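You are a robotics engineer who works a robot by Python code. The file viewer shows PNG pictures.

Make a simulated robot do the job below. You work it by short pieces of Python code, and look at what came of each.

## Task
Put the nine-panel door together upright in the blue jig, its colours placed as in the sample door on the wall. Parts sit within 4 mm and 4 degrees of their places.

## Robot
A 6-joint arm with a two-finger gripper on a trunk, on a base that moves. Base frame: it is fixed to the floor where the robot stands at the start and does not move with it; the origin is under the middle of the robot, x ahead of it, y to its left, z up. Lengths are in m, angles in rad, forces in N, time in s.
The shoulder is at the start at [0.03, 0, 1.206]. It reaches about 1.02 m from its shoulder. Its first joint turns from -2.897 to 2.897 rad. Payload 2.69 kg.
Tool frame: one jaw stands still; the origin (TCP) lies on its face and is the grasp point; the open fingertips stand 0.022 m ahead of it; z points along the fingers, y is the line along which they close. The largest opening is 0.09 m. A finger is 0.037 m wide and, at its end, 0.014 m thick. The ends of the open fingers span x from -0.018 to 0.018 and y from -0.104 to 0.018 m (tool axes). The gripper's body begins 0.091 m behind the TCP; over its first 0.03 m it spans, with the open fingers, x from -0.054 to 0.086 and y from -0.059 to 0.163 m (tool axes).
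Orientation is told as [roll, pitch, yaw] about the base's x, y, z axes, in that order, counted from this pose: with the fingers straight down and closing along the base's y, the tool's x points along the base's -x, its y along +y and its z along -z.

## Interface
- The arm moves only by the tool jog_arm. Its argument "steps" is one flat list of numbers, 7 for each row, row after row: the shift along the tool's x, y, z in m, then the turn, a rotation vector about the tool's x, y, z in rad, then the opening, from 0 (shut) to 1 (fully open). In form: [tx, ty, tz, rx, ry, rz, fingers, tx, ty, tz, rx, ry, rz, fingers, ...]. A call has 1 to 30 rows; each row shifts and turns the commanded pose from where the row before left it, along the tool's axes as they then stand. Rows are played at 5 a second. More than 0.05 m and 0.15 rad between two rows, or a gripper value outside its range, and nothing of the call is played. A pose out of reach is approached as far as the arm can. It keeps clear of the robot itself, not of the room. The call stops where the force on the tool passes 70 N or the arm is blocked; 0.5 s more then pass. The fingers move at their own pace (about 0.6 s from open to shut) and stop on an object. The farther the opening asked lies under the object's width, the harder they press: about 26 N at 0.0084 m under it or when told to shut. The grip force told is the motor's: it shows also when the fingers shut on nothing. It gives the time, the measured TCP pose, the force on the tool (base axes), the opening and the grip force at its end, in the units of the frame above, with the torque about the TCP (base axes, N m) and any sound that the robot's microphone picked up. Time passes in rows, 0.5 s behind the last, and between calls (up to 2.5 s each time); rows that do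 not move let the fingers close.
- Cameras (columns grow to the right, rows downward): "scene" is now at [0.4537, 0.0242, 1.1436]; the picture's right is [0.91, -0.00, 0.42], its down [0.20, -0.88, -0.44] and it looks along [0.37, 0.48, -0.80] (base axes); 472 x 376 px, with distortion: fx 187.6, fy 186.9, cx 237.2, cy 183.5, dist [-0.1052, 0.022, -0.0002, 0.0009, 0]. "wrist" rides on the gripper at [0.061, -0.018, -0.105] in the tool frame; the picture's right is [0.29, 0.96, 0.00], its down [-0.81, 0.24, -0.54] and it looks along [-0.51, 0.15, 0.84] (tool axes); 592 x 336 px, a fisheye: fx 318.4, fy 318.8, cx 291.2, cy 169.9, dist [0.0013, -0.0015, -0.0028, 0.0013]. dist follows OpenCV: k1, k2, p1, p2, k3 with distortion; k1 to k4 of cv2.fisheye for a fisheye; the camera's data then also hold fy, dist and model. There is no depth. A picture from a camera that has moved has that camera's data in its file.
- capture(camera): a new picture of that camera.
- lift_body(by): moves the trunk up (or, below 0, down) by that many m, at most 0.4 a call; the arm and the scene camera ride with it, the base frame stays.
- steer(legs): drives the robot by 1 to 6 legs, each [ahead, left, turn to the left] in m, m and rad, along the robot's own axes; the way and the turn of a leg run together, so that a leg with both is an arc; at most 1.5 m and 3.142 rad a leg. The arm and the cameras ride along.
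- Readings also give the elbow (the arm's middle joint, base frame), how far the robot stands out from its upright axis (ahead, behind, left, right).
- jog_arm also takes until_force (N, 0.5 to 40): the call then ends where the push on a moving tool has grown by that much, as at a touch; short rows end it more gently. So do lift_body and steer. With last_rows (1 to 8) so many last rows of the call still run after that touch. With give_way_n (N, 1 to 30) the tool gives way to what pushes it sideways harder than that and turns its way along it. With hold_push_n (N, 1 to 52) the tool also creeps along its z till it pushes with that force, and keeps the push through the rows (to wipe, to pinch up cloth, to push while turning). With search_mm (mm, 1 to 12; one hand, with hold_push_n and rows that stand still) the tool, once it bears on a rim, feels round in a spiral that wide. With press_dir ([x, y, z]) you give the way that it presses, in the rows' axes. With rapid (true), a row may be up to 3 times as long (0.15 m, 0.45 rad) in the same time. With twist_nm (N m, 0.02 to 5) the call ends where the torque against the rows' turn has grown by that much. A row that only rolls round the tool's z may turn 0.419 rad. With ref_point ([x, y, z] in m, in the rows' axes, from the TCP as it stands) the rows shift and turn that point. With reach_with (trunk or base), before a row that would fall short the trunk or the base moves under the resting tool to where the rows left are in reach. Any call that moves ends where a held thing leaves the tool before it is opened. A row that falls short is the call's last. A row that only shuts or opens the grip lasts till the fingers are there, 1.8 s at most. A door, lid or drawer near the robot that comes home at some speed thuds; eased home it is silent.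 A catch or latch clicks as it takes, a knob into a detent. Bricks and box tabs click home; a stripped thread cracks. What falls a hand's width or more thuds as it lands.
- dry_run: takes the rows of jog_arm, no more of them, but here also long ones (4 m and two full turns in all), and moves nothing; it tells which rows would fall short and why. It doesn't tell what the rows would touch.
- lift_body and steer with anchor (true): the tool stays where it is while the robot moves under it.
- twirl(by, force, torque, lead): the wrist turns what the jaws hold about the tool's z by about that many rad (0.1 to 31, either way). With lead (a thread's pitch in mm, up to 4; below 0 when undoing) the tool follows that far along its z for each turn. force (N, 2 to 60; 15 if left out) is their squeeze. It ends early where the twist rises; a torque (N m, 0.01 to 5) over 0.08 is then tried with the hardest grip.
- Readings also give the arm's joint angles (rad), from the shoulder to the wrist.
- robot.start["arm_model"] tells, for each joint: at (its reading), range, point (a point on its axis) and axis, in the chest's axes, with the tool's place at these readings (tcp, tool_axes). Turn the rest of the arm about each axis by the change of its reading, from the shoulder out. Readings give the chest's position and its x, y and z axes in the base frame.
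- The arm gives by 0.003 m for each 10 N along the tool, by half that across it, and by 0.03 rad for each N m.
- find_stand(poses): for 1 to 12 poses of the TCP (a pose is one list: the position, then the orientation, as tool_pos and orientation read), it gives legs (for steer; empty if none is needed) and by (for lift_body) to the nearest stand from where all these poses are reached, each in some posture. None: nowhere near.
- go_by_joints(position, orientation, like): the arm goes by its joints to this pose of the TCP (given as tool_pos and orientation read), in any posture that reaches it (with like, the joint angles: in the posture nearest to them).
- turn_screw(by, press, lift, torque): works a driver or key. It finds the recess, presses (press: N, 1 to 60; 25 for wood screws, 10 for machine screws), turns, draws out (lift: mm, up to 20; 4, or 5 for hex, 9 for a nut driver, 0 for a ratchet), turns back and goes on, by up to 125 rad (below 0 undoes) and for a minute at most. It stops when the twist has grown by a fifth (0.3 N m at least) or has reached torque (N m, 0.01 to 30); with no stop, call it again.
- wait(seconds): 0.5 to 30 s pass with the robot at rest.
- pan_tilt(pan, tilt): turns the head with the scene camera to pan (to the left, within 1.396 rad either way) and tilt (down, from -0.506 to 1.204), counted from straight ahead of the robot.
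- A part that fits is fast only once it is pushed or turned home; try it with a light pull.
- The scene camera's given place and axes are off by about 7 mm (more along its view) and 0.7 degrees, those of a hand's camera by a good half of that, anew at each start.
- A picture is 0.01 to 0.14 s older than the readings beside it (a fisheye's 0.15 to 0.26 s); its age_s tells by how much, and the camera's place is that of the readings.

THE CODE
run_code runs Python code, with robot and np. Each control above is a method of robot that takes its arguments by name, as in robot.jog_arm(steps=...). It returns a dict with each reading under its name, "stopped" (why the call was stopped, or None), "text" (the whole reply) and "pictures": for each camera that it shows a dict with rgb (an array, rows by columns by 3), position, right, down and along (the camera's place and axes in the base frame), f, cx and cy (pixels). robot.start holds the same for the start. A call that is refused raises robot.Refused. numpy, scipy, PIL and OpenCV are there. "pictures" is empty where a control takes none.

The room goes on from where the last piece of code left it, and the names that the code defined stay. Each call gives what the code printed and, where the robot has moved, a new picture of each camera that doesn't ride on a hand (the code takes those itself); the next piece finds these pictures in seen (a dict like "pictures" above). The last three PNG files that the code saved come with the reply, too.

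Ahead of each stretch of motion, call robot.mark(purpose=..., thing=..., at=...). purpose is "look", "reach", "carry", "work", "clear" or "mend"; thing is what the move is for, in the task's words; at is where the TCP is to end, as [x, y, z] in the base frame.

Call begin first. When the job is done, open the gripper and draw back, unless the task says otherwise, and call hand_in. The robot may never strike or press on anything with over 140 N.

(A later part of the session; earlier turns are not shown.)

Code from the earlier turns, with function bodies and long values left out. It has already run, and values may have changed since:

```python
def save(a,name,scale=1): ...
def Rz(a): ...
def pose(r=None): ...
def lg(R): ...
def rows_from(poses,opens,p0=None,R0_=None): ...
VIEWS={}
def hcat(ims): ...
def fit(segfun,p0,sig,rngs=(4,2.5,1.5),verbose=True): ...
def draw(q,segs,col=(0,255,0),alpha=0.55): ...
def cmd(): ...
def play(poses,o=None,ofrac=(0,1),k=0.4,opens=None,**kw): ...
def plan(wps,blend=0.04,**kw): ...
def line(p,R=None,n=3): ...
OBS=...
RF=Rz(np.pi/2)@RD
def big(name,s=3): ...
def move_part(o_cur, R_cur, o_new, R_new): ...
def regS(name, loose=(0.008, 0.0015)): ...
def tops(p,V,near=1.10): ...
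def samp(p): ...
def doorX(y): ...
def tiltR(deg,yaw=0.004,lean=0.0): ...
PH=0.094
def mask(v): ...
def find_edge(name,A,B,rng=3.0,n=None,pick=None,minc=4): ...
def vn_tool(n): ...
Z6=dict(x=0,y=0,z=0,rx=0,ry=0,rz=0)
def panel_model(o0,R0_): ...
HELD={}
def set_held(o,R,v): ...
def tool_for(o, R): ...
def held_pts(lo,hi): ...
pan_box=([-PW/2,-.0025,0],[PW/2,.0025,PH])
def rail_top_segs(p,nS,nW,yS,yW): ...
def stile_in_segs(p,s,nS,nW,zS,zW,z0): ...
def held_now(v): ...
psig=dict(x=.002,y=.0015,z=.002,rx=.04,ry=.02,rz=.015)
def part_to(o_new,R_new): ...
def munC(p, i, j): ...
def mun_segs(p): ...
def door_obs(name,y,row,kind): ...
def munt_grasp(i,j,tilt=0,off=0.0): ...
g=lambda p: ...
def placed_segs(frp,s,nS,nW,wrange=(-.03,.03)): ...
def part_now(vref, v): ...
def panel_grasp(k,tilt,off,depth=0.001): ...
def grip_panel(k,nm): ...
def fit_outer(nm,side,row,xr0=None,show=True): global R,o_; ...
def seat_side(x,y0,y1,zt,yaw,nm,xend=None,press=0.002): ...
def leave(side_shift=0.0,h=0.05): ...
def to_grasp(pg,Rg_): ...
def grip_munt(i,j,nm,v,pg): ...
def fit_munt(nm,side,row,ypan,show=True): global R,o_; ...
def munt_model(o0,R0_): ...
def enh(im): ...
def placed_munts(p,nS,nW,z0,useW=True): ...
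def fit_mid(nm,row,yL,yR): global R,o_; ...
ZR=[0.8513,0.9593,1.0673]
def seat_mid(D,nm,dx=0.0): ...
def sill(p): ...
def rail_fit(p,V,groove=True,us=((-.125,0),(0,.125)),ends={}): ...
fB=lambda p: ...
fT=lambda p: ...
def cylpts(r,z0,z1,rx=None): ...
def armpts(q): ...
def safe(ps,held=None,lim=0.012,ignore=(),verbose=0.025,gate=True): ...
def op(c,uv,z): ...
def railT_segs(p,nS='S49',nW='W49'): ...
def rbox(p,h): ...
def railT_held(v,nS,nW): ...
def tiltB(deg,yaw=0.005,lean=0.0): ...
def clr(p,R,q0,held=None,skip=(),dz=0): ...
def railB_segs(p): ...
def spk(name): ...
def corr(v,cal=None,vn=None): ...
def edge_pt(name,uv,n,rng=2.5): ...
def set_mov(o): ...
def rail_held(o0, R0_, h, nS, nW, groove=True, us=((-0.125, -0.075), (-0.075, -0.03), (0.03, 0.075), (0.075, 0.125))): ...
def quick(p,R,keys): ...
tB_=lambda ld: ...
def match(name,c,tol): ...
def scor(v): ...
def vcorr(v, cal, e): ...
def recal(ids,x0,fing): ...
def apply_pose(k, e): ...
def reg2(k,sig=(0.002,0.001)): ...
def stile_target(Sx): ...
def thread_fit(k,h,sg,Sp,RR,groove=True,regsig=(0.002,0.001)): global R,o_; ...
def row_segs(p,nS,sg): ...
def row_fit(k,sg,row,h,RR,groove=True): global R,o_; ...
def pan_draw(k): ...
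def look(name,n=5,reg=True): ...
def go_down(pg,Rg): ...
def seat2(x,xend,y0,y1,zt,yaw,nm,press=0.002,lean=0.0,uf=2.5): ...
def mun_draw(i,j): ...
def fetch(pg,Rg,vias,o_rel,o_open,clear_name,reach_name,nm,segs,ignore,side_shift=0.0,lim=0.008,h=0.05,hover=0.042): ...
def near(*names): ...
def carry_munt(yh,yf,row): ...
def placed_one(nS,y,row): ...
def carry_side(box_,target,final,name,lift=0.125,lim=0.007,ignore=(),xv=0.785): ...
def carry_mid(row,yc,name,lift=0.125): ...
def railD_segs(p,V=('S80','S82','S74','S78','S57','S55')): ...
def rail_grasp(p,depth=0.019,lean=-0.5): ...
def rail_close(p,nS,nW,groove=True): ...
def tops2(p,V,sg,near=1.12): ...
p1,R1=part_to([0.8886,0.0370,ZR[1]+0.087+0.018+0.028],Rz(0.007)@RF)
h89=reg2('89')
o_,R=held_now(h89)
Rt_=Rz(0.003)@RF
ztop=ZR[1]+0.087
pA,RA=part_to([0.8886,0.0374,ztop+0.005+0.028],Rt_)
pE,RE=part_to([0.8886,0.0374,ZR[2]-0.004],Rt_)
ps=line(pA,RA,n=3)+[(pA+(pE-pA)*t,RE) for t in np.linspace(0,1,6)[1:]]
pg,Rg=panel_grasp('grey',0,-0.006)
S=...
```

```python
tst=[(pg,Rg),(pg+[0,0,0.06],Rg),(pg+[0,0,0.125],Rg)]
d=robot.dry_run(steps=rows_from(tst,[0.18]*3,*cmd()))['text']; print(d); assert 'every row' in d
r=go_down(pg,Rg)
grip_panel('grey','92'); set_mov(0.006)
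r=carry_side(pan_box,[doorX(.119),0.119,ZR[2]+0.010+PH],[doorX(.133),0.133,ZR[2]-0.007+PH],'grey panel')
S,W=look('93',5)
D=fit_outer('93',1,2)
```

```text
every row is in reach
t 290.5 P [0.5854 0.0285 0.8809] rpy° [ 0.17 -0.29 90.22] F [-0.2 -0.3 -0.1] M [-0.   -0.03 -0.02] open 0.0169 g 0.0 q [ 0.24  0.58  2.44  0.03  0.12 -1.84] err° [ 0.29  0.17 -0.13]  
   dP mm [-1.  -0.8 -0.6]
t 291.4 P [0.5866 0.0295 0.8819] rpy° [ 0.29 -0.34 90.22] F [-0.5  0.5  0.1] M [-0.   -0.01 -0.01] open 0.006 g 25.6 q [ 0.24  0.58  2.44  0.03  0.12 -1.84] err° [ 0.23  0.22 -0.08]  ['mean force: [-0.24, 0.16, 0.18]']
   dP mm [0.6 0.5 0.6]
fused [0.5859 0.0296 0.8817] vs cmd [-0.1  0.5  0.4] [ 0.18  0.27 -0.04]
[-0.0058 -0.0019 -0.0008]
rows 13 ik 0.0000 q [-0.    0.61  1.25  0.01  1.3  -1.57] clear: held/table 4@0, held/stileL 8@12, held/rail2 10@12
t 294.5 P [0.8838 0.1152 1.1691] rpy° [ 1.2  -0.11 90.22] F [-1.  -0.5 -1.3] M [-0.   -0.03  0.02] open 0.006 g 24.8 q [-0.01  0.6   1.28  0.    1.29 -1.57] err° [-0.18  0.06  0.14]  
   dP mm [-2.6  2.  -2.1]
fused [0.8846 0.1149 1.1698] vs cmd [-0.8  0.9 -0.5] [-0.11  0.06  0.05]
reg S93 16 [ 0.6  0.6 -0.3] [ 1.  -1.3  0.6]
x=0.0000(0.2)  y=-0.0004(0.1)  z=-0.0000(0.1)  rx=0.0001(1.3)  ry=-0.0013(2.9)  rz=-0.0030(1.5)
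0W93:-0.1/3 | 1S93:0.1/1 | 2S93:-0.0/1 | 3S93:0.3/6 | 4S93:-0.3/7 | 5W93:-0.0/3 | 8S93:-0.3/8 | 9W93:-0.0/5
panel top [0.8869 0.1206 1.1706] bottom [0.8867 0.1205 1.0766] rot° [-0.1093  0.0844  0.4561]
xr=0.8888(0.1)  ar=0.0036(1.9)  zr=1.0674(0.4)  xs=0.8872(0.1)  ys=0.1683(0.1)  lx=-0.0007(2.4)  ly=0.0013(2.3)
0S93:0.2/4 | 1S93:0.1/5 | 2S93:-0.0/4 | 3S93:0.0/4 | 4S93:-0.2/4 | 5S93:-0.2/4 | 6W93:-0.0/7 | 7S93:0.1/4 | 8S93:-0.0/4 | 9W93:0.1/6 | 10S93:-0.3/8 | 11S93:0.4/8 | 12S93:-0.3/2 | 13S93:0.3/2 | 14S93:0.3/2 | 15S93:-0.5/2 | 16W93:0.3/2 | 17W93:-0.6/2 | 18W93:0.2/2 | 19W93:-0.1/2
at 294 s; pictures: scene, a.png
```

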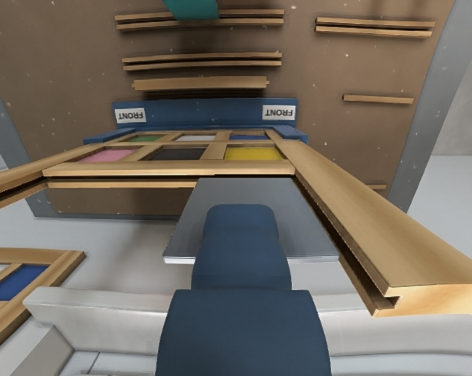

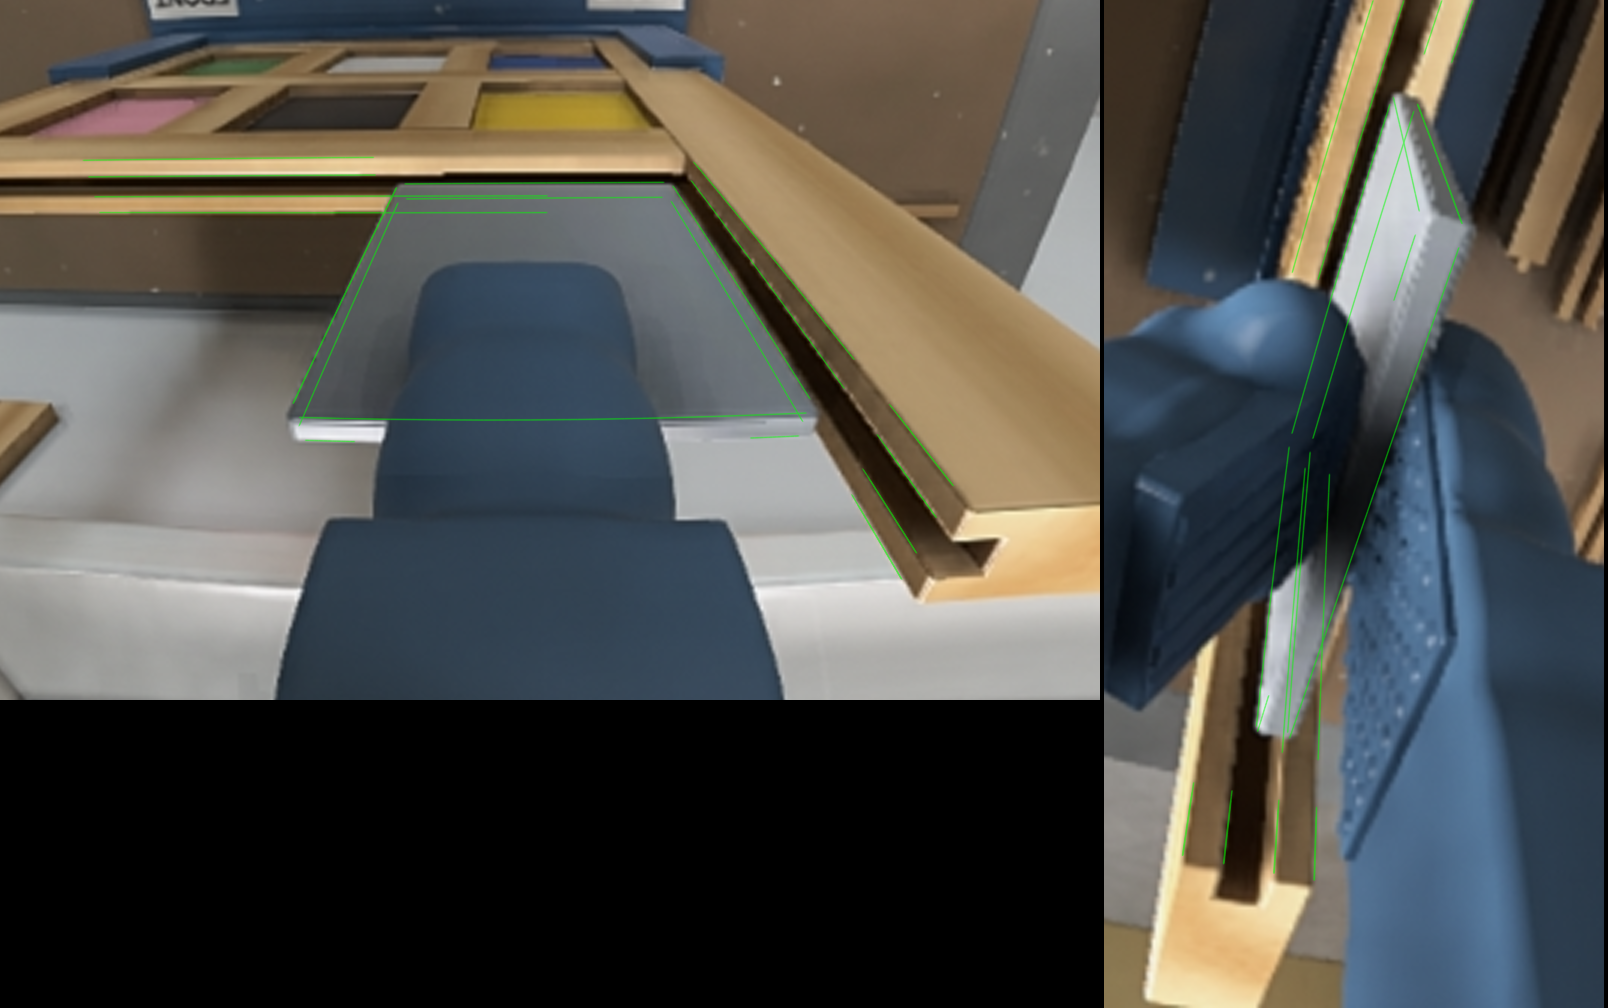

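```python
S=seat2(0.8888,0.8882,0.1205,0.1337,1.0676-0.007+PH,0.008,'94',lean=-0.005,press=0.003)
print(part_now(VIEWS['S93'],S)[0])
```

```text
rows 9
t 297.1 P [0.8874 0.1274 1.1535] rpy° [ 0.86 -0.46 90.27] F [-0.3  0.5  0.3] M [-0.07  0.01 -0.03] open 0.006 g 25.5 q [-0.02  0.61  1.3   0.01  1.24 -1.55] err° [0.13 0.07 0.14] stopped in row 9: the force on the tool changed by as much as was asked; the commanded pose now lies on the row's line, as far along as the tool got ["stopped in row 9: the force on the tool changed by as much as was asked; the commanded pose now lies on the row's line, as far along as the tool got"]
   dP mm [1.1 0.3 2.2]
fused [0.887  0.1276 1.1532] vs cmd [-0.4  0.3 -0.3] [ 0.    0.02 -0.08]
[0.8893 0.1334 1.154 ]
at 297 s; pictures: scene, a.png
```

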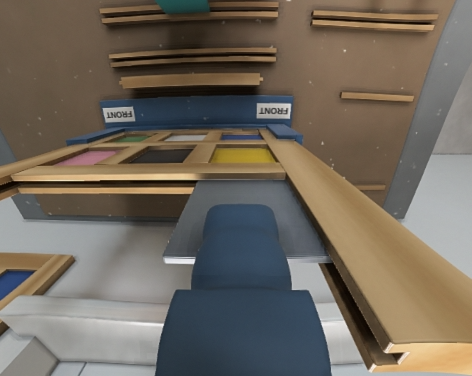

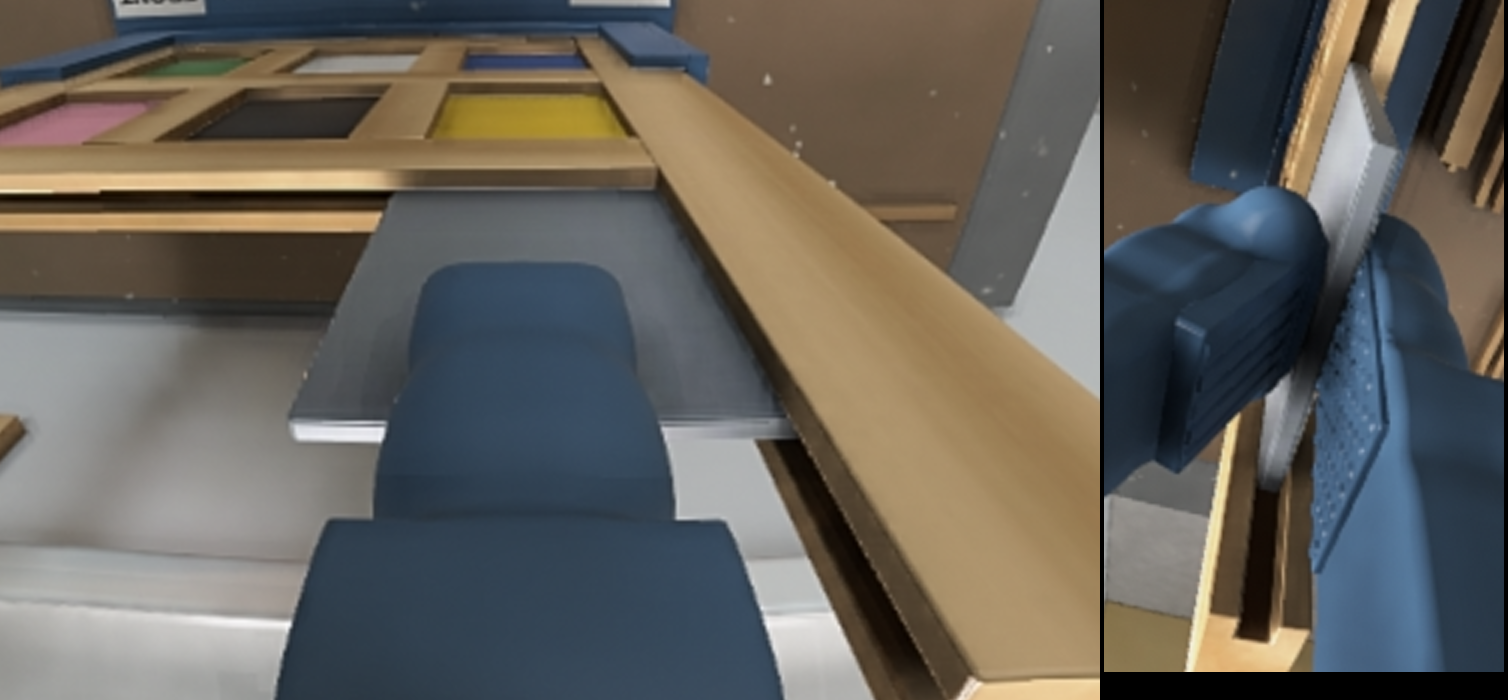

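```python
door_obs('Dgrey',0.1334,2,'p')
pg,Rg=munt_grasp(0,1,0); pg=pg+[0,-0.001,0]
S=fetch(pg,Rg,[(np.array([0.78,0.13,1.195]),tiltR(0),0.05),(np.array([0.61,0.35,1.02]),Rg,0.06)],0.2,0.36,'grey panel','muntin','95',mun_draw(0,1)+mun_draw(0,2),near('Dgrey'),side_shift=-0.003)
```

```text
rows 15 ik 0.0000 q [-0.72  0.55  2.22 -0.02  0.36 -0.84] clear: fing/Dgrey 0@0, fing/m01 12@14, mov/m01 17@14
t 297.9 P [0.8876 0.1275 1.1531] rpy° [ 0.92 -0.46 90.27] F [0.3 0.3 0.2] M [0.02 0.03 0.02] open 0.018 g 0.0 q [-0.02  0.61  1.3   0.01  1.24 -1.55] err° [-0.    0.06  0.  ]  ['mean force: [0.03, 0.18, 0.47]']
   dP mm [ 0.3  0.1 -0.4]
t 302.0 P [0.5731 0.3827 0.9199] rpy° [-0.57  0.06 89.99] F [0.4 0.6 0.8] M [ 0.01 -0.   -0.02] open 0.0318 g 0.0 q [-0.72  0.55  2.23 -0.02  0.35 -0.83] err° [-0.06 -0.07 -0.25]  
   dP mm [ 0.7 -2.1 -1.4]
fused [0.5727 0.3835 0.9197] vs cmd [ 0.1 -0.5 -1.1] [-0.03 -0.01 -0.13]
at 302 s; pictures: scene, a.png
```

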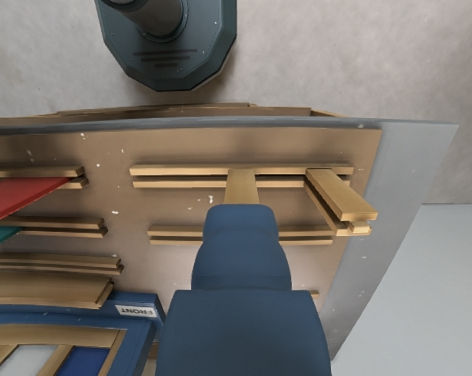

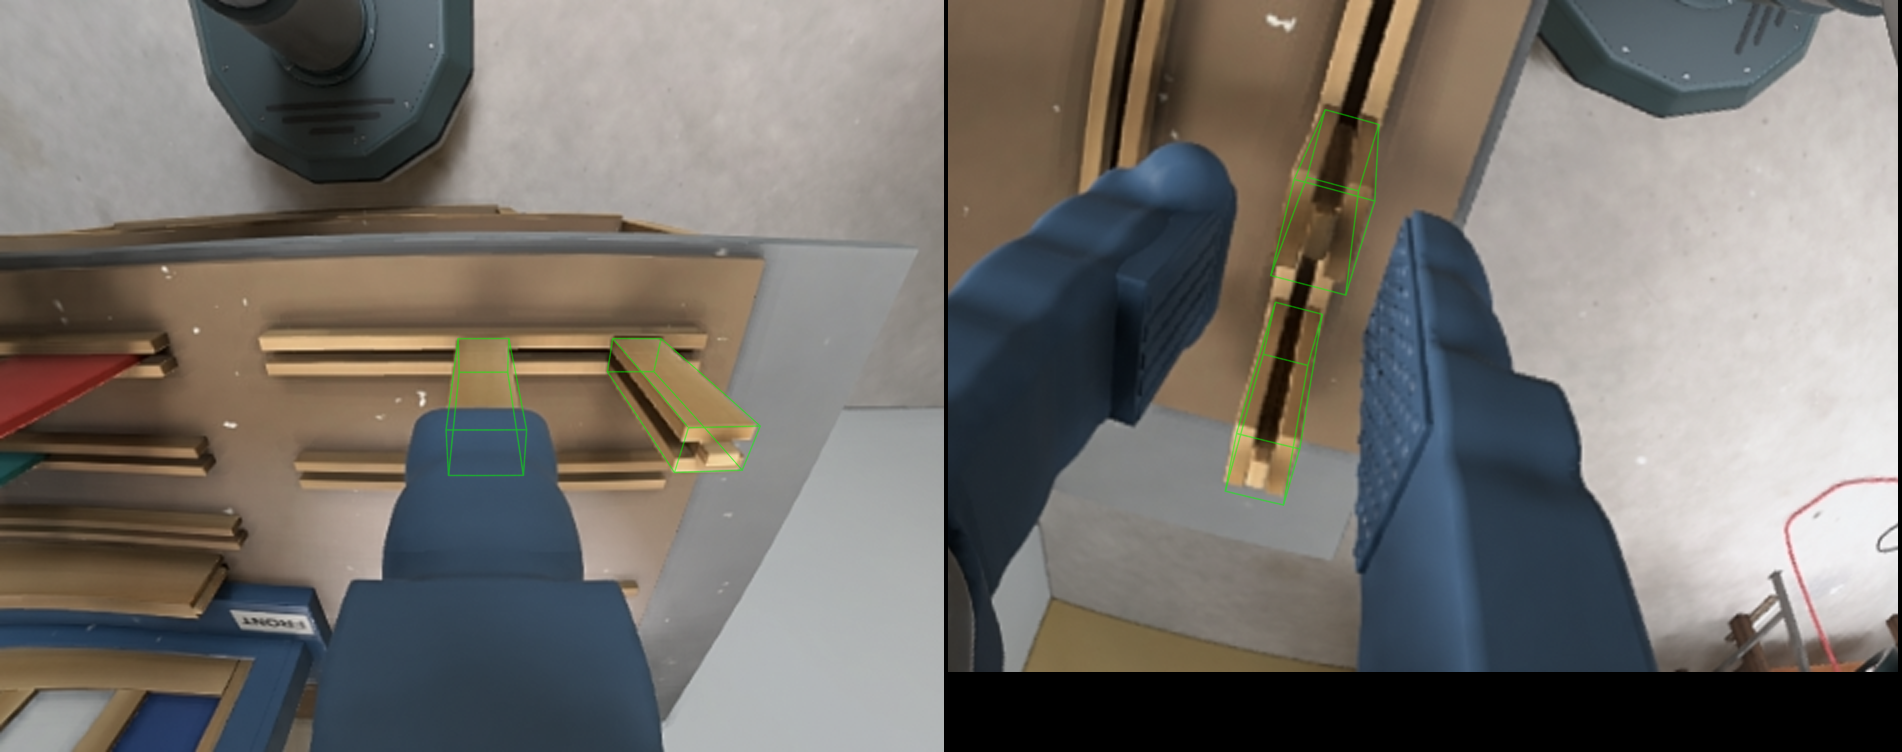

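```python
r=go_down(pg,Rg)
p_,_=pose()
grip_munt(0,1,'96',dict(tp=p_),pg); set_mov(0.0195)
HELD['o']+=HELD['R']@[0.001,0,0.002]
r=carry_munt(0.0705,0.0855,2)
S,W=look('97',5)
D,top=fit_munt('97',1,2,0.1334)
```

```text
t 303.1 P [0.5755 0.3852 0.8789] rpy° [-0.57  0.06 89.99] F [0.3 0.2 0.1] M [-0.01 -0.01  0.01] open 0.0318 g 0.1 q [-0.71  0.65  2.21 -0.03  0.27 -0.83] err° [-0.06 -0.07 -0.25]  
   dP mm [-0.6  0.4 -0.4]
t 304.0 P [0.5757 0.3853 0.8798] rpy° [-0.52  0.23 90.5 ] F [-0.9 -0.7 -0.1] M [-0.03  0.02 -0.03] open 0.019 g 25.8 q [-0.71  0.66  2.21 -0.03  0.27 -0.83] err° [-0.21  0.01  0.37]  
   dP mm [-1.1  0.3  0.7]
fused [0.576  0.3855 0.8789] vs cmd [-0.8  0.6 -0.2] [-0.24  0.14  0.29]
[-0.0002 -0.0087 -0.0023]
rows 16 ik 0.0000 q [ 0.07  0.6   1.29 -0.    1.26 -1.64] clear: fing/Dgrey 6@15, mov/Dgrey 8@15, held/table 8@0, held/Dgrey 9@15, held/rail2 9@15
t 308.2 P [0.8803 0.073  1.1657] rpy° [ 0.46  0.23 90.56] F [ 0.5  0.3 -1.4] M [-0.06 -0.03  0.02] open 0.019 g 25.3 q [ 0.06  0.58  1.31 -0.    1.25 -1.64] err° [ 0.03 -0.07  0.19]  
   dP mm [0.5 1.8 0.9]
fused [0.8802 0.0726 1.1659] vs cmd [0.3 0.6 0.8] [-0.01  0.02  0.15]
reg S97 17 [ 0.8  0.5 -0.2] [ 1.2 -1.5 -0.3]
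x=-0.0004(0.2)  y=0.0003(0.1)  z=-0.0004(0.4)  rx=0.0027(2.6)  ry=-0.0026(2.6)  rz=-0.0095(5.6)
1S97:-0.1/1 | 2S97:0.4/1 | 3W97:0.1/2 | 4W97:-1.3/1 | 5W97:-0.1/4 | 6W97:0.1/4 | 8W97:-0.1/1 | 9W97:0.3/1 | 10W97:-0.1/1 | 12W97:0.1/1 | 13W97:-0.0/1 | 14W97:0.1/1
muntin top [0.8886 0.0722 1.1665] tenon [0.8889 0.0725 1.0795] rot° [ 0.1449 -0.16    0.9459]
xr=0.8881(0.1)  ar=0.0046(1.4)  zr=1.0694(0.2)
0S97:0.3/5 | 1S97:0.1/6 | 2W97:-0.5/4 | 3S97:-0.1/5 | 4S97:0.0/6 | 5W97:0.7/4 | 6S97:-0.2/5 | 7S97:-0.3/6 | 8W97:-0.7/4 | 9S97:0.3/5 | 10S97:-0.0/6 | 11W97:0.7/3
x=-0.0004(0.4)  y=0.0015(0.1)  z=0.0006(0.2)  rx=0.0002(14.6)  ry=-0.0006(2.9)  rz=-0.0092(4.2)
0S97:0.0/2 | 1S97:0.1/6 | 3W97:-0.3/6 | 4W97:0.5/8
panel free corner top [0.8873 0.0925 1.1543] bottom [0.8873 0.0926 1.0603] stile corner [0.8863 0.175  1.1544]
at 308 s; pictures: scene, a.png
```

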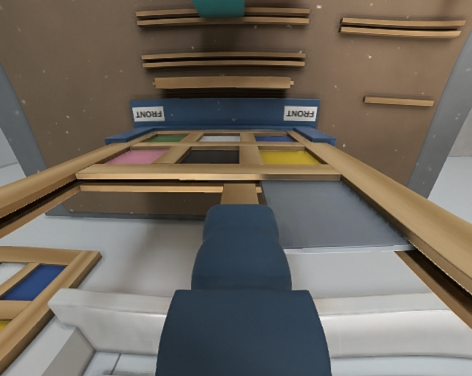

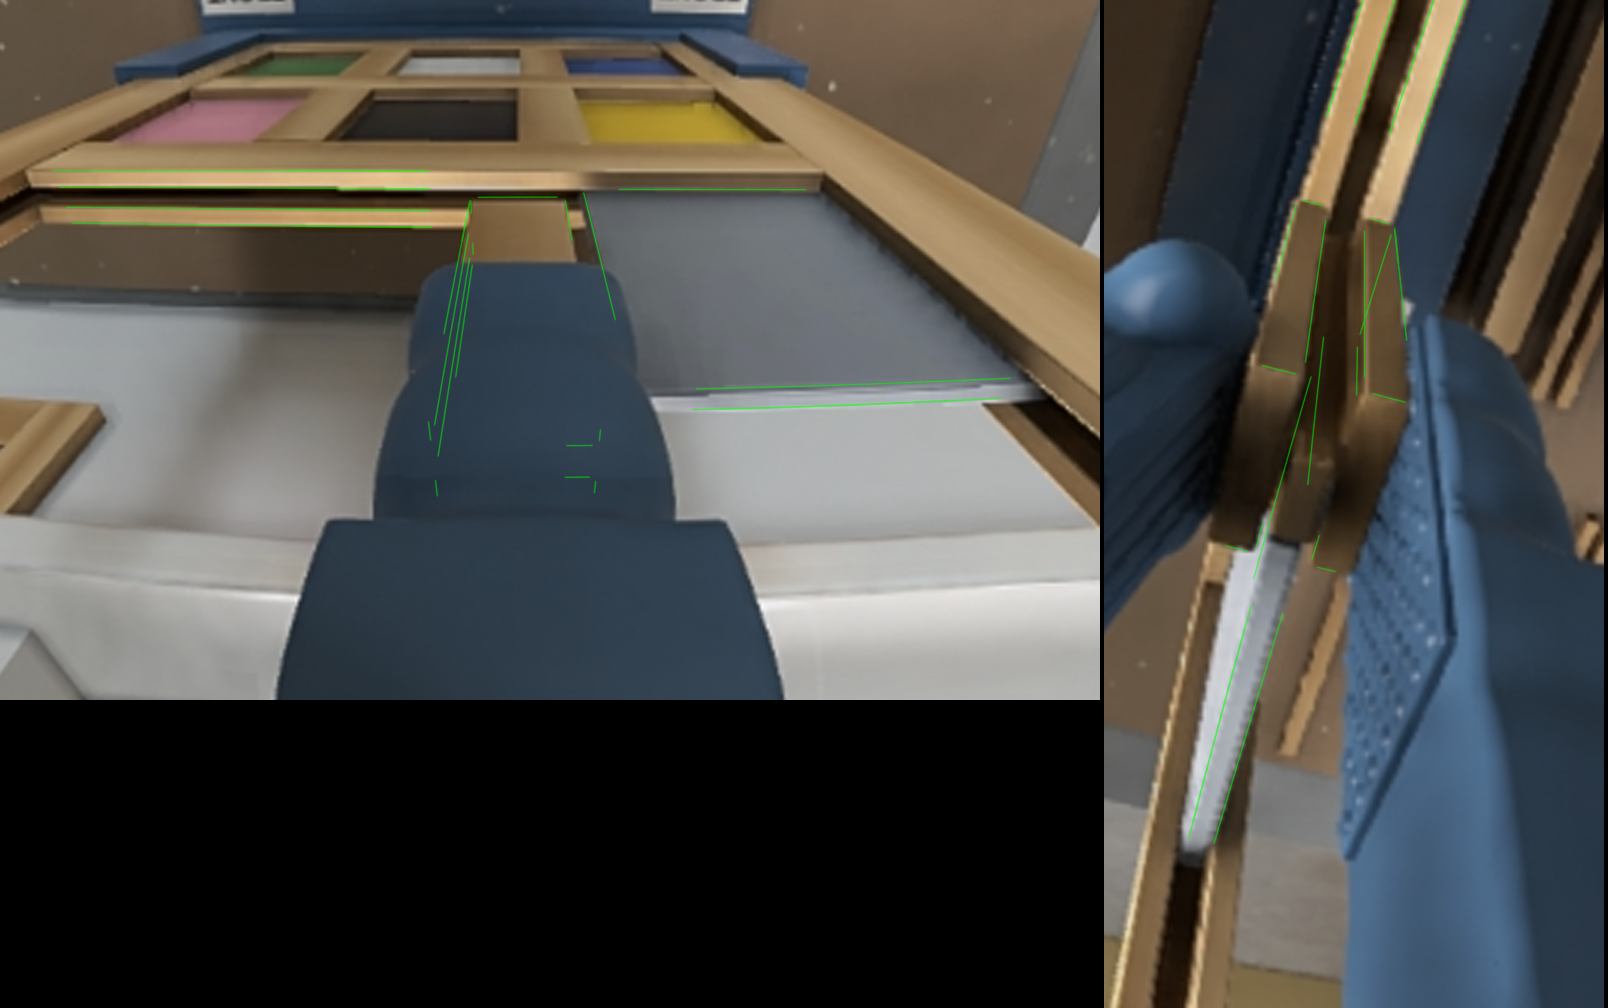

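```python
S=seat2(0.8882,0.8879,0.0722,0.0863,1.1476,0.007,'98',lean=-0.003,press=0.0035)
print(part_now(VIEWS['S97'],S)[0])
regS('S98',(0.001,0.0005)); placed_one('S98',0.0857,2);
```

```text
rows 10
t 310.9 P [0.8782 0.086  1.146 ] rpy° [ 0.63  0.34 90.1 ] F [ 0.6 -0.3  1. ] M [ 0.01 -0.   -0.03] open 0.019 g 26.0 q [ 0.04  0.59  1.35 -0.    1.21 -1.61] err° [0.05 0.14 0.2 ] stopped in row 10: the force on the tool changed by as much as was asked; the commanded pose now lies on the row's line, as far along as the tool got ["stopped in row 10: the force on the tool changed by as much as was asked; the commanded pose now lies on the row's line, as far along as the tool got"]
   dP mm [-0.8 -0.1  3.3]
fused [0.8786 0.0867 1.1462] vs cmd [0.4 0.7 0.2] [ 0.1  -0.03 -0.02]
[0.887  0.0863 1.1468]
reg S98 16 [ 1.3 -0.4  0.2] [ 1.5 -1.2 -0.1]
x=0.8883(0.2)  y=0.0870(0.2)
0S98:0.1/1 | 1S98:-0.1/1 | 2S98:-0.0/2
at 311 s; pictures: scene, a.png
```

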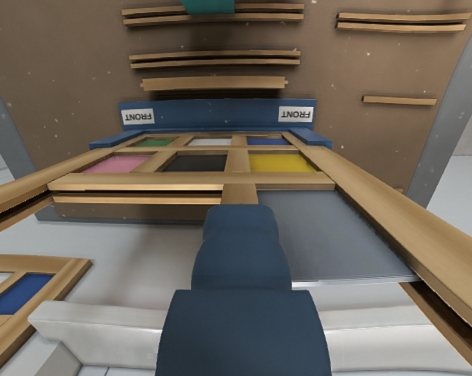

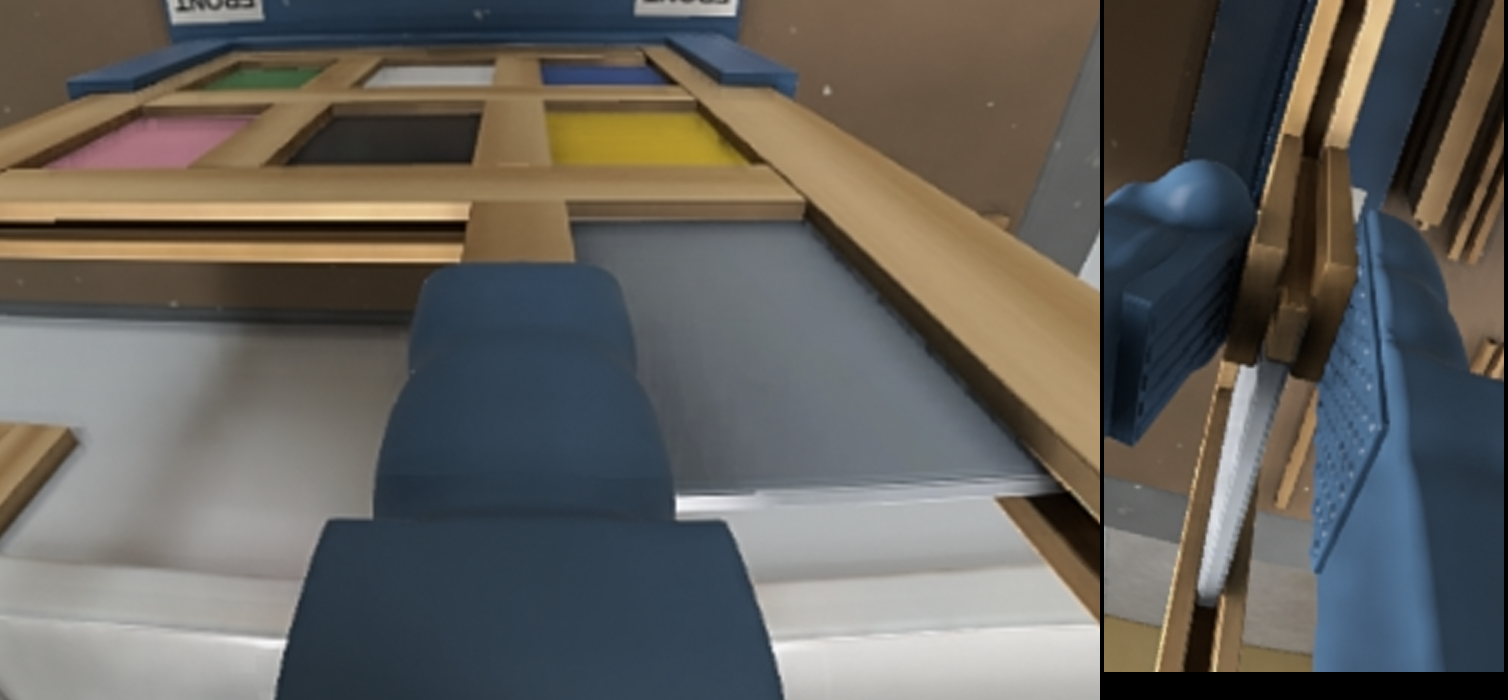

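```python
door_obs('Dm2L',0.0865,2,'m')
pg,Rg=panel_grasp('teal',-20,0.010)
S=fetch(pg,Rg,[(np.array([0.78,0.075,1.18]),tiltR(-3),0.05)],0.34,0.18,'muntin','teal panel','99',pan_draw('teal')+pan_draw('red'),near('Dm2L','Dgrey'))
```

```text
rows 11 ik 0.0000 q [-0.04  0.57  2.27 -0.86  0.47 -0.73] clear: fing/Dm2L 1@0, mov/Dm2L 4@1, fing/Dgrey 8@0, mov/Dgrey 12@1, fing/teal 12@10
t 311.6 P [0.8789 0.0879 1.1459] rpy° [ 0.63  0.34 90.1 ] F [-0.2 -0.2  0. ] M [ 0.03 -0.    0.01] open 0.0308 g 0.0 q [ 0.04  0.59  1.35 -0.    1.2  -1.61] err° [0. 0. 0.]  ['mean force: [-0.03, -0.05, 0.27]']
   dP mm [ 0.7  1.9 -0.1]
t 314.8 P [0.6577 0.0473 0.9232] rpy° [-0.17 19.88 90.04] F [ 0.6 -0.1  0.1] M [-0.02  0.04  0.02] open 0.0152 g 0.1 q [-0.04  0.56  2.27 -0.86  0.46 -0.72] err° [ 0.12 -0.16 -0.24]  
   dP mm [ 0.8  1.5 -0.3]
fused [0.6583 0.0465 0.9229] vs cmd [ 1.1  0.1 -0.5] [ 0.06 -0.09 -0.15]
at 315 s; pictures: scene, a.png
```

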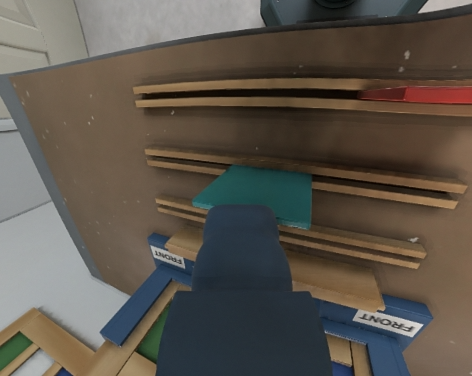

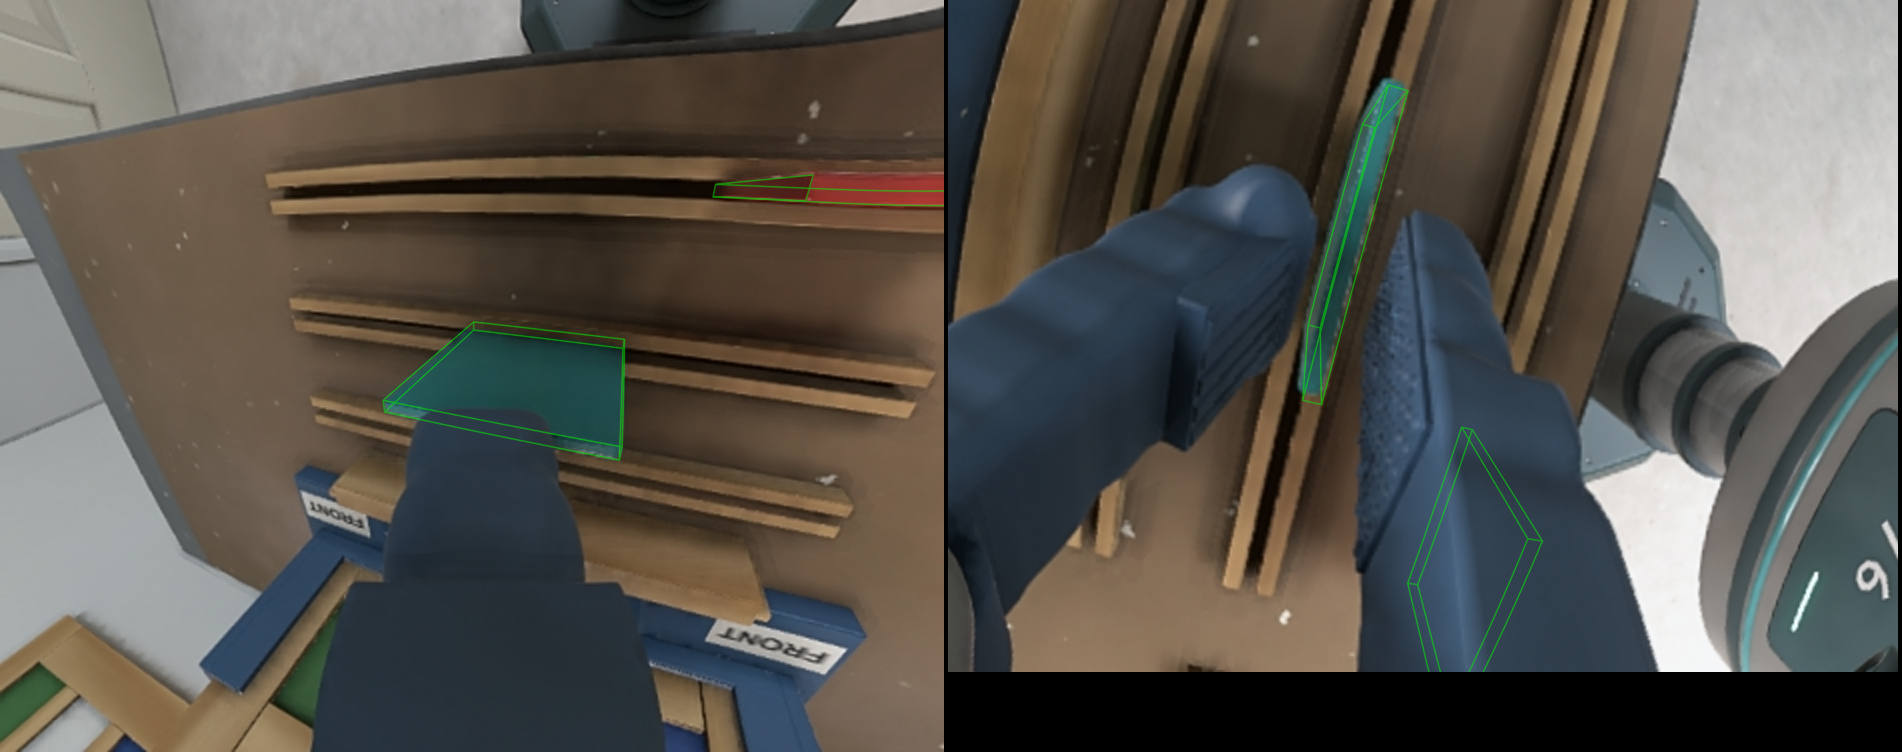

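```python
r=go_down(pg,Rg)
grip_panel('teal','100'); set_mov(0.006)
r=carry_side(pan_box,[doorX(-.045),-0.045,ZR[2]+0.010+PH],[doorX(-.06),-0.06,ZR[2]-0.007+PH],'teal panel')
S,W=look('101',5)
D=fit_outer('101',-1,2)
```

```text
t 315.9 P [0.6627 0.0464 0.8803] rpy° [-0.06 19.88 90.04] F [-0.7 -1.  -0.4] M [-0.04 -0.01 -0.03] open 0.0152 g 0.1 q [-0.04  0.67  2.25 -1.01  0.41 -0.55] err° [ 0.12 -0.05 -0.28]  
   dP mm [ 2.1  0.6 -1.2]
t 316.9 P [0.6621 0.046  0.8822] rpy° [ 0.06 19.88 90.22] F [-2.   0.7  0.4] M [0.02 0.12 0.02] open 0.006 g 25.1 q [-0.04  0.68  2.25 -1.    0.42 -0.57] err° [ 0.07  0.08 -0.04]  ['mean force: [-0.26, -0.2, -0.16]']
   dP mm [ 0.6 -0.1  1.2]
fused [0.6615 0.046  0.881 ] vs cmd [ 0.  -0.1 -0. ] [ 0.08  0.14 -0.08]
[ 0.0101 -0.0019  0.002 ]
rows 12 ik 0.0000 q [ 0.1   0.63  1.26 -0.37  1.25 -1.56] clear: held/table 5@0, held/stileR 8@11, held/rail2 10@11
t 320.1 P [ 0.8881 -0.0333  1.171 ] rpy° [ 1.03 20.05 90.5 ] F [-0.  -0.6  0.5] M [0.01 0.01 0.  ] open 0.006 g 25.1 q [ 0.1   0.62  1.28 -0.37  1.25 -1.55] err° [-0.18  0.05  0.17]  
   dP mm [1.2 1.5 0.5]
fused [ 0.8884 -0.0341  1.1706] vs cmd [ 1.   0.1 -0.1] [-0.08  0.05  0.02]
reg S101 14 [ 0.6  0.4 -0.6] [ 1.  -1.2 -0.1]
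x=-0.0006(0.2)  y=0.0007(0.1)  z=0.0019(0.3)  rx=0.0062(1.5)  ry=0.0311(4.4)  rz=0.0070(1.7)
0W101:0.1/3 | 2S101:0.2/1 | 3S101:0.1/3 | 4S101:-0.2/7 | 5W101:-0.1/2 | 7W101:-0.2/1 | 8S101:1.0/5 | 9W101:-0.4/3
panel top [ 0.8897 -0.0436  1.1702] bottom [ 0.8901 -0.0468  1.0763] rot° [-1.9355 -0.2922 -0.1384]
xr=0.8898(0.1)  ar=0.0047(1.3)  zr=1.0672(0.3)  xs=0.8896(0.1)  ys=-0.0942(0.1)  lx=-0.0005(1.8)  ly=0.0001(2.3)
0S101:0.1/8 | 1W101:-0.0/5 | 2S101:0.0/8 | 3W101:1.1/4 | 4S101:-0.1/8 | 5W101:-0.3/5 | 6W101:-0.2/1 | 7S101:0.1/8 | 8W101:-0.8/1 | 9W101:0.7/3 | 10S101:0.1/8 | 11S101:-0.1/8 | 12S101:-0.0/2 | 13S101:-0.3/2 | 14S101:0.6/2 | 15S101:-0.0/2 | 16W101:-0.2/3 | 17W101:0.1/3
at 320 s; pictures: scene, a.png
```

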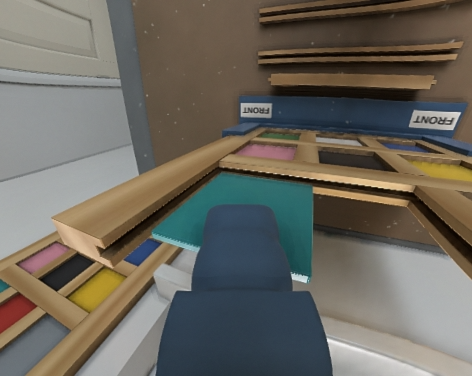

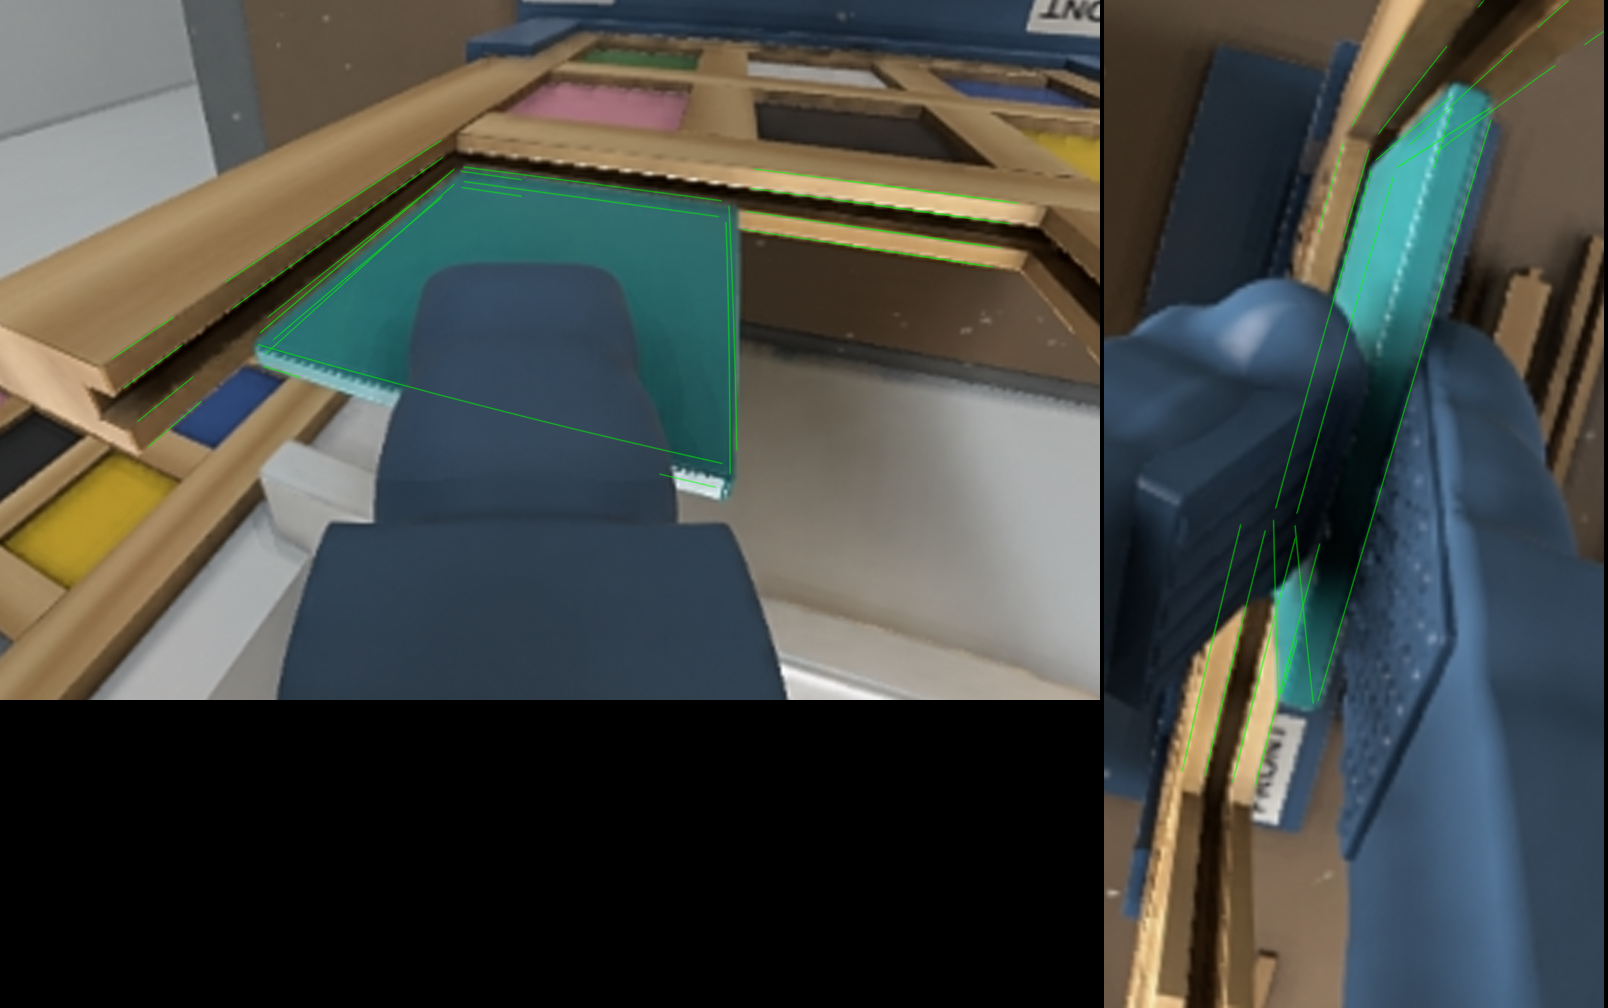

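```python
fr_,f_=panel_model(*held_now(VIEWS['S101']))
q=fit(lambda p:f_(p,'S101','W101'),Z6,dict(psig,ry=0.003,rz=0.005,z=0.001),rngs=(2.5,2,1.5),verbose=2)
o_,R=fr_(q); print('panel top',o_,'bottom',o_+R@[0,0,PH],'rot°',np.degrees(lg(R@RF.T)))
save(hcat([draw(big('S101',4),f_(q,'S101','W101'))['rgb'][620:1200,550:1350],draw(big('W101',3),f_(q,'S101','W101'))['rgb'][0:760,600:1100]]),'a.png')
```

```text
x=-0.0006(0.2)  y=0.0007(0.1)  z=0.0007(0.2)  rx=0.0081(1.3)  ry=0.0011(2.5)  rz=0.0029(1.7)
0W101:0.1/4 | 2S101:-0.1/1 | 3S101:-0.0/8 | 4S101:0.4/5 | 5W101:-0.2/2 | 7W101:1.1/1 | 8S101:0.2/2 | 9W101:-0.0/3
panel top [ 0.8896 -0.0436  1.1714] bottom [ 0.8903 -0.044   1.0774] rot° [-0.2192 -0.4005  0.0942]
at 320 s; pictures: a.png
```

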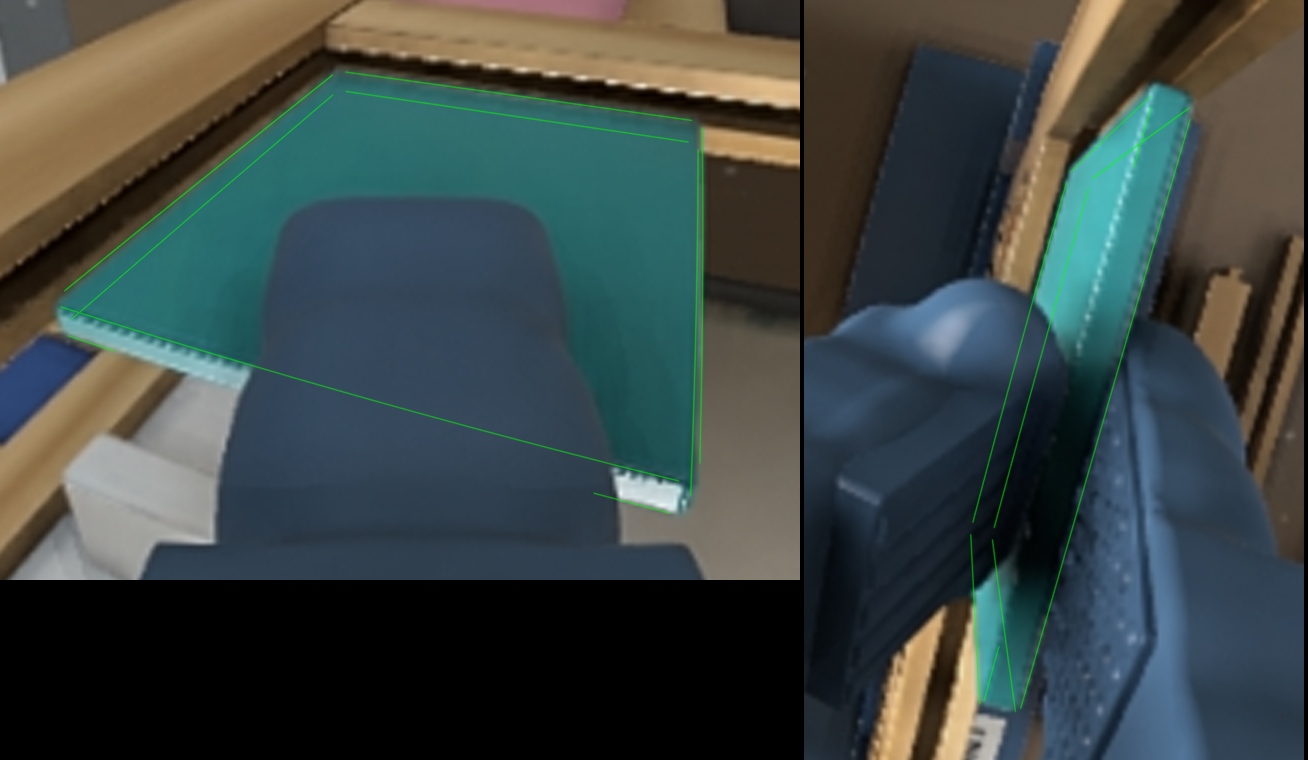

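```python
S=seat2(0.8894,0.8892,-0.044,-0.0597,1.0674-0.007+PH,0.003,'102',press=0.003)
print(part_now(VIEWS['S101'],S)[0])
```

```text
rows 10
t 322.8 P [ 0.8874 -0.0492  1.1536] rpy° [ 1.55 19.77 90.56] F [0.2 0.1 1.4] M [ 0.11 -0.01  0.  ] open 0.006 g 25.0 q [ 0.12  0.64  1.29 -0.37  1.21 -1.57] err° [-0.04  0.12 -0.09] stopped in row 10: the force on the tool changed by as much as was asked; the commanded pose now lies on the row's line, as far along as the tool got ["stopped in row 10: the force on the tool changed by as much as was asked; the commanded pose now lies on the row's line, as far along as the tool got"]
   dP mm [0.5 1.1 2.8]
fused [ 0.8872 -0.0493  1.153 ] vs cmd [-0.2 -0.1 -0.6] [-0.01 -0.02  0.08]
[ 0.8885 -0.0589  1.1537]
at 323 s; pictures: scene, a.png
```

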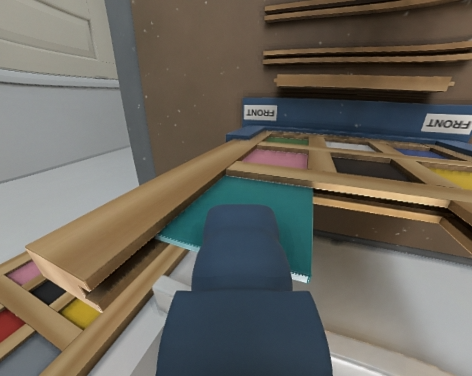

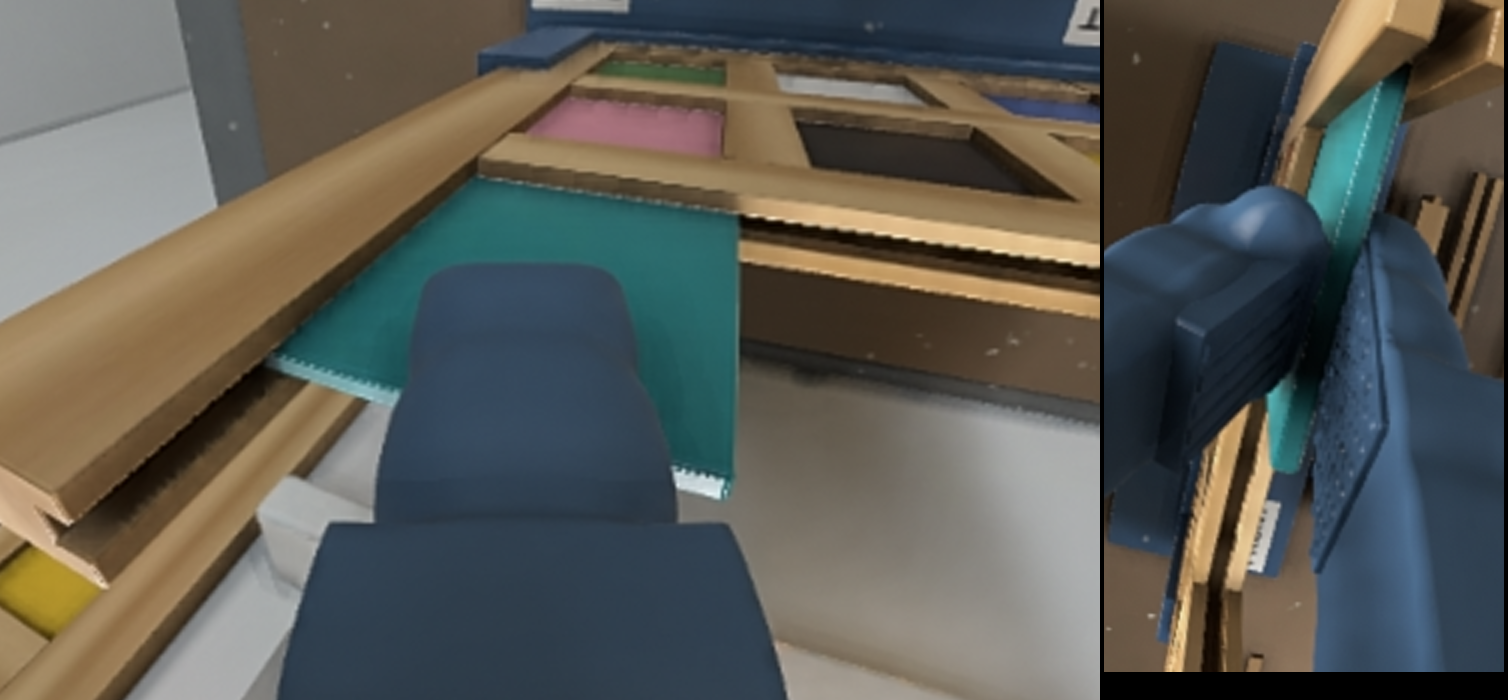

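```python
door_obs('Dteal',-0.059,2,'p')
pg,Rg=munt_grasp(0,2,-14); pg=pg+[0,-0.001,0]
S=fetch(pg,Rg,[(np.array([0.77,-0.01,1.19]),tiltR(-18),0.06),(np.array([0.61,0.40,1.02]),Rg,0.07)],0.2,0.36,'teal panel','muntin','103',mun_draw(0,2),near('Dteal'),side_shift=0.003,hover=0.044)
```

```text
rows 19 ik 0.0000 q [-0.92  0.7   1.9  -0.23  0.74 -0.47] clear: fing/Dteal 0@0, fing/m02 10@18, mov/m02 16@18, mov/Dteal 19@2, fing/stileR 22@0
t 323.6 P [ 0.8869 -0.0493  1.1537] rpy° [ 1.6  19.82 90.67] F [0.4 0.4 0.3] M [-0.01  0.02 -0.01] open 0.018 g 0.1 q [ 0.12  0.64  1.29 -0.37  1.21 -1.57] err° [-0.06  0.05  0.1 ]  ['mean force: [0.26, -0.1, 0.35]']
   dP mm [-0.5 -0.1  0.1]
t 328.5 P [0.5712 0.4627 0.9203] rpy° [-0.8  14.15 90.27] F [0.4 0.6 0.2] M [-0.01 -0.01 -0.02] open 0.0318 g 0.0 q [-0.92  0.7   1.92 -0.24  0.73 -0.46] err° [-0.15 -0.29  0.11]  
   dP mm [-0.8 -2.1 -3. ]
fused [0.5712 0.4626 0.9204] vs cmd [-0.5 -1.4 -1.6] [-0.08 -0.17  0.11]
at 329 s; pictures: scene, a.png
```

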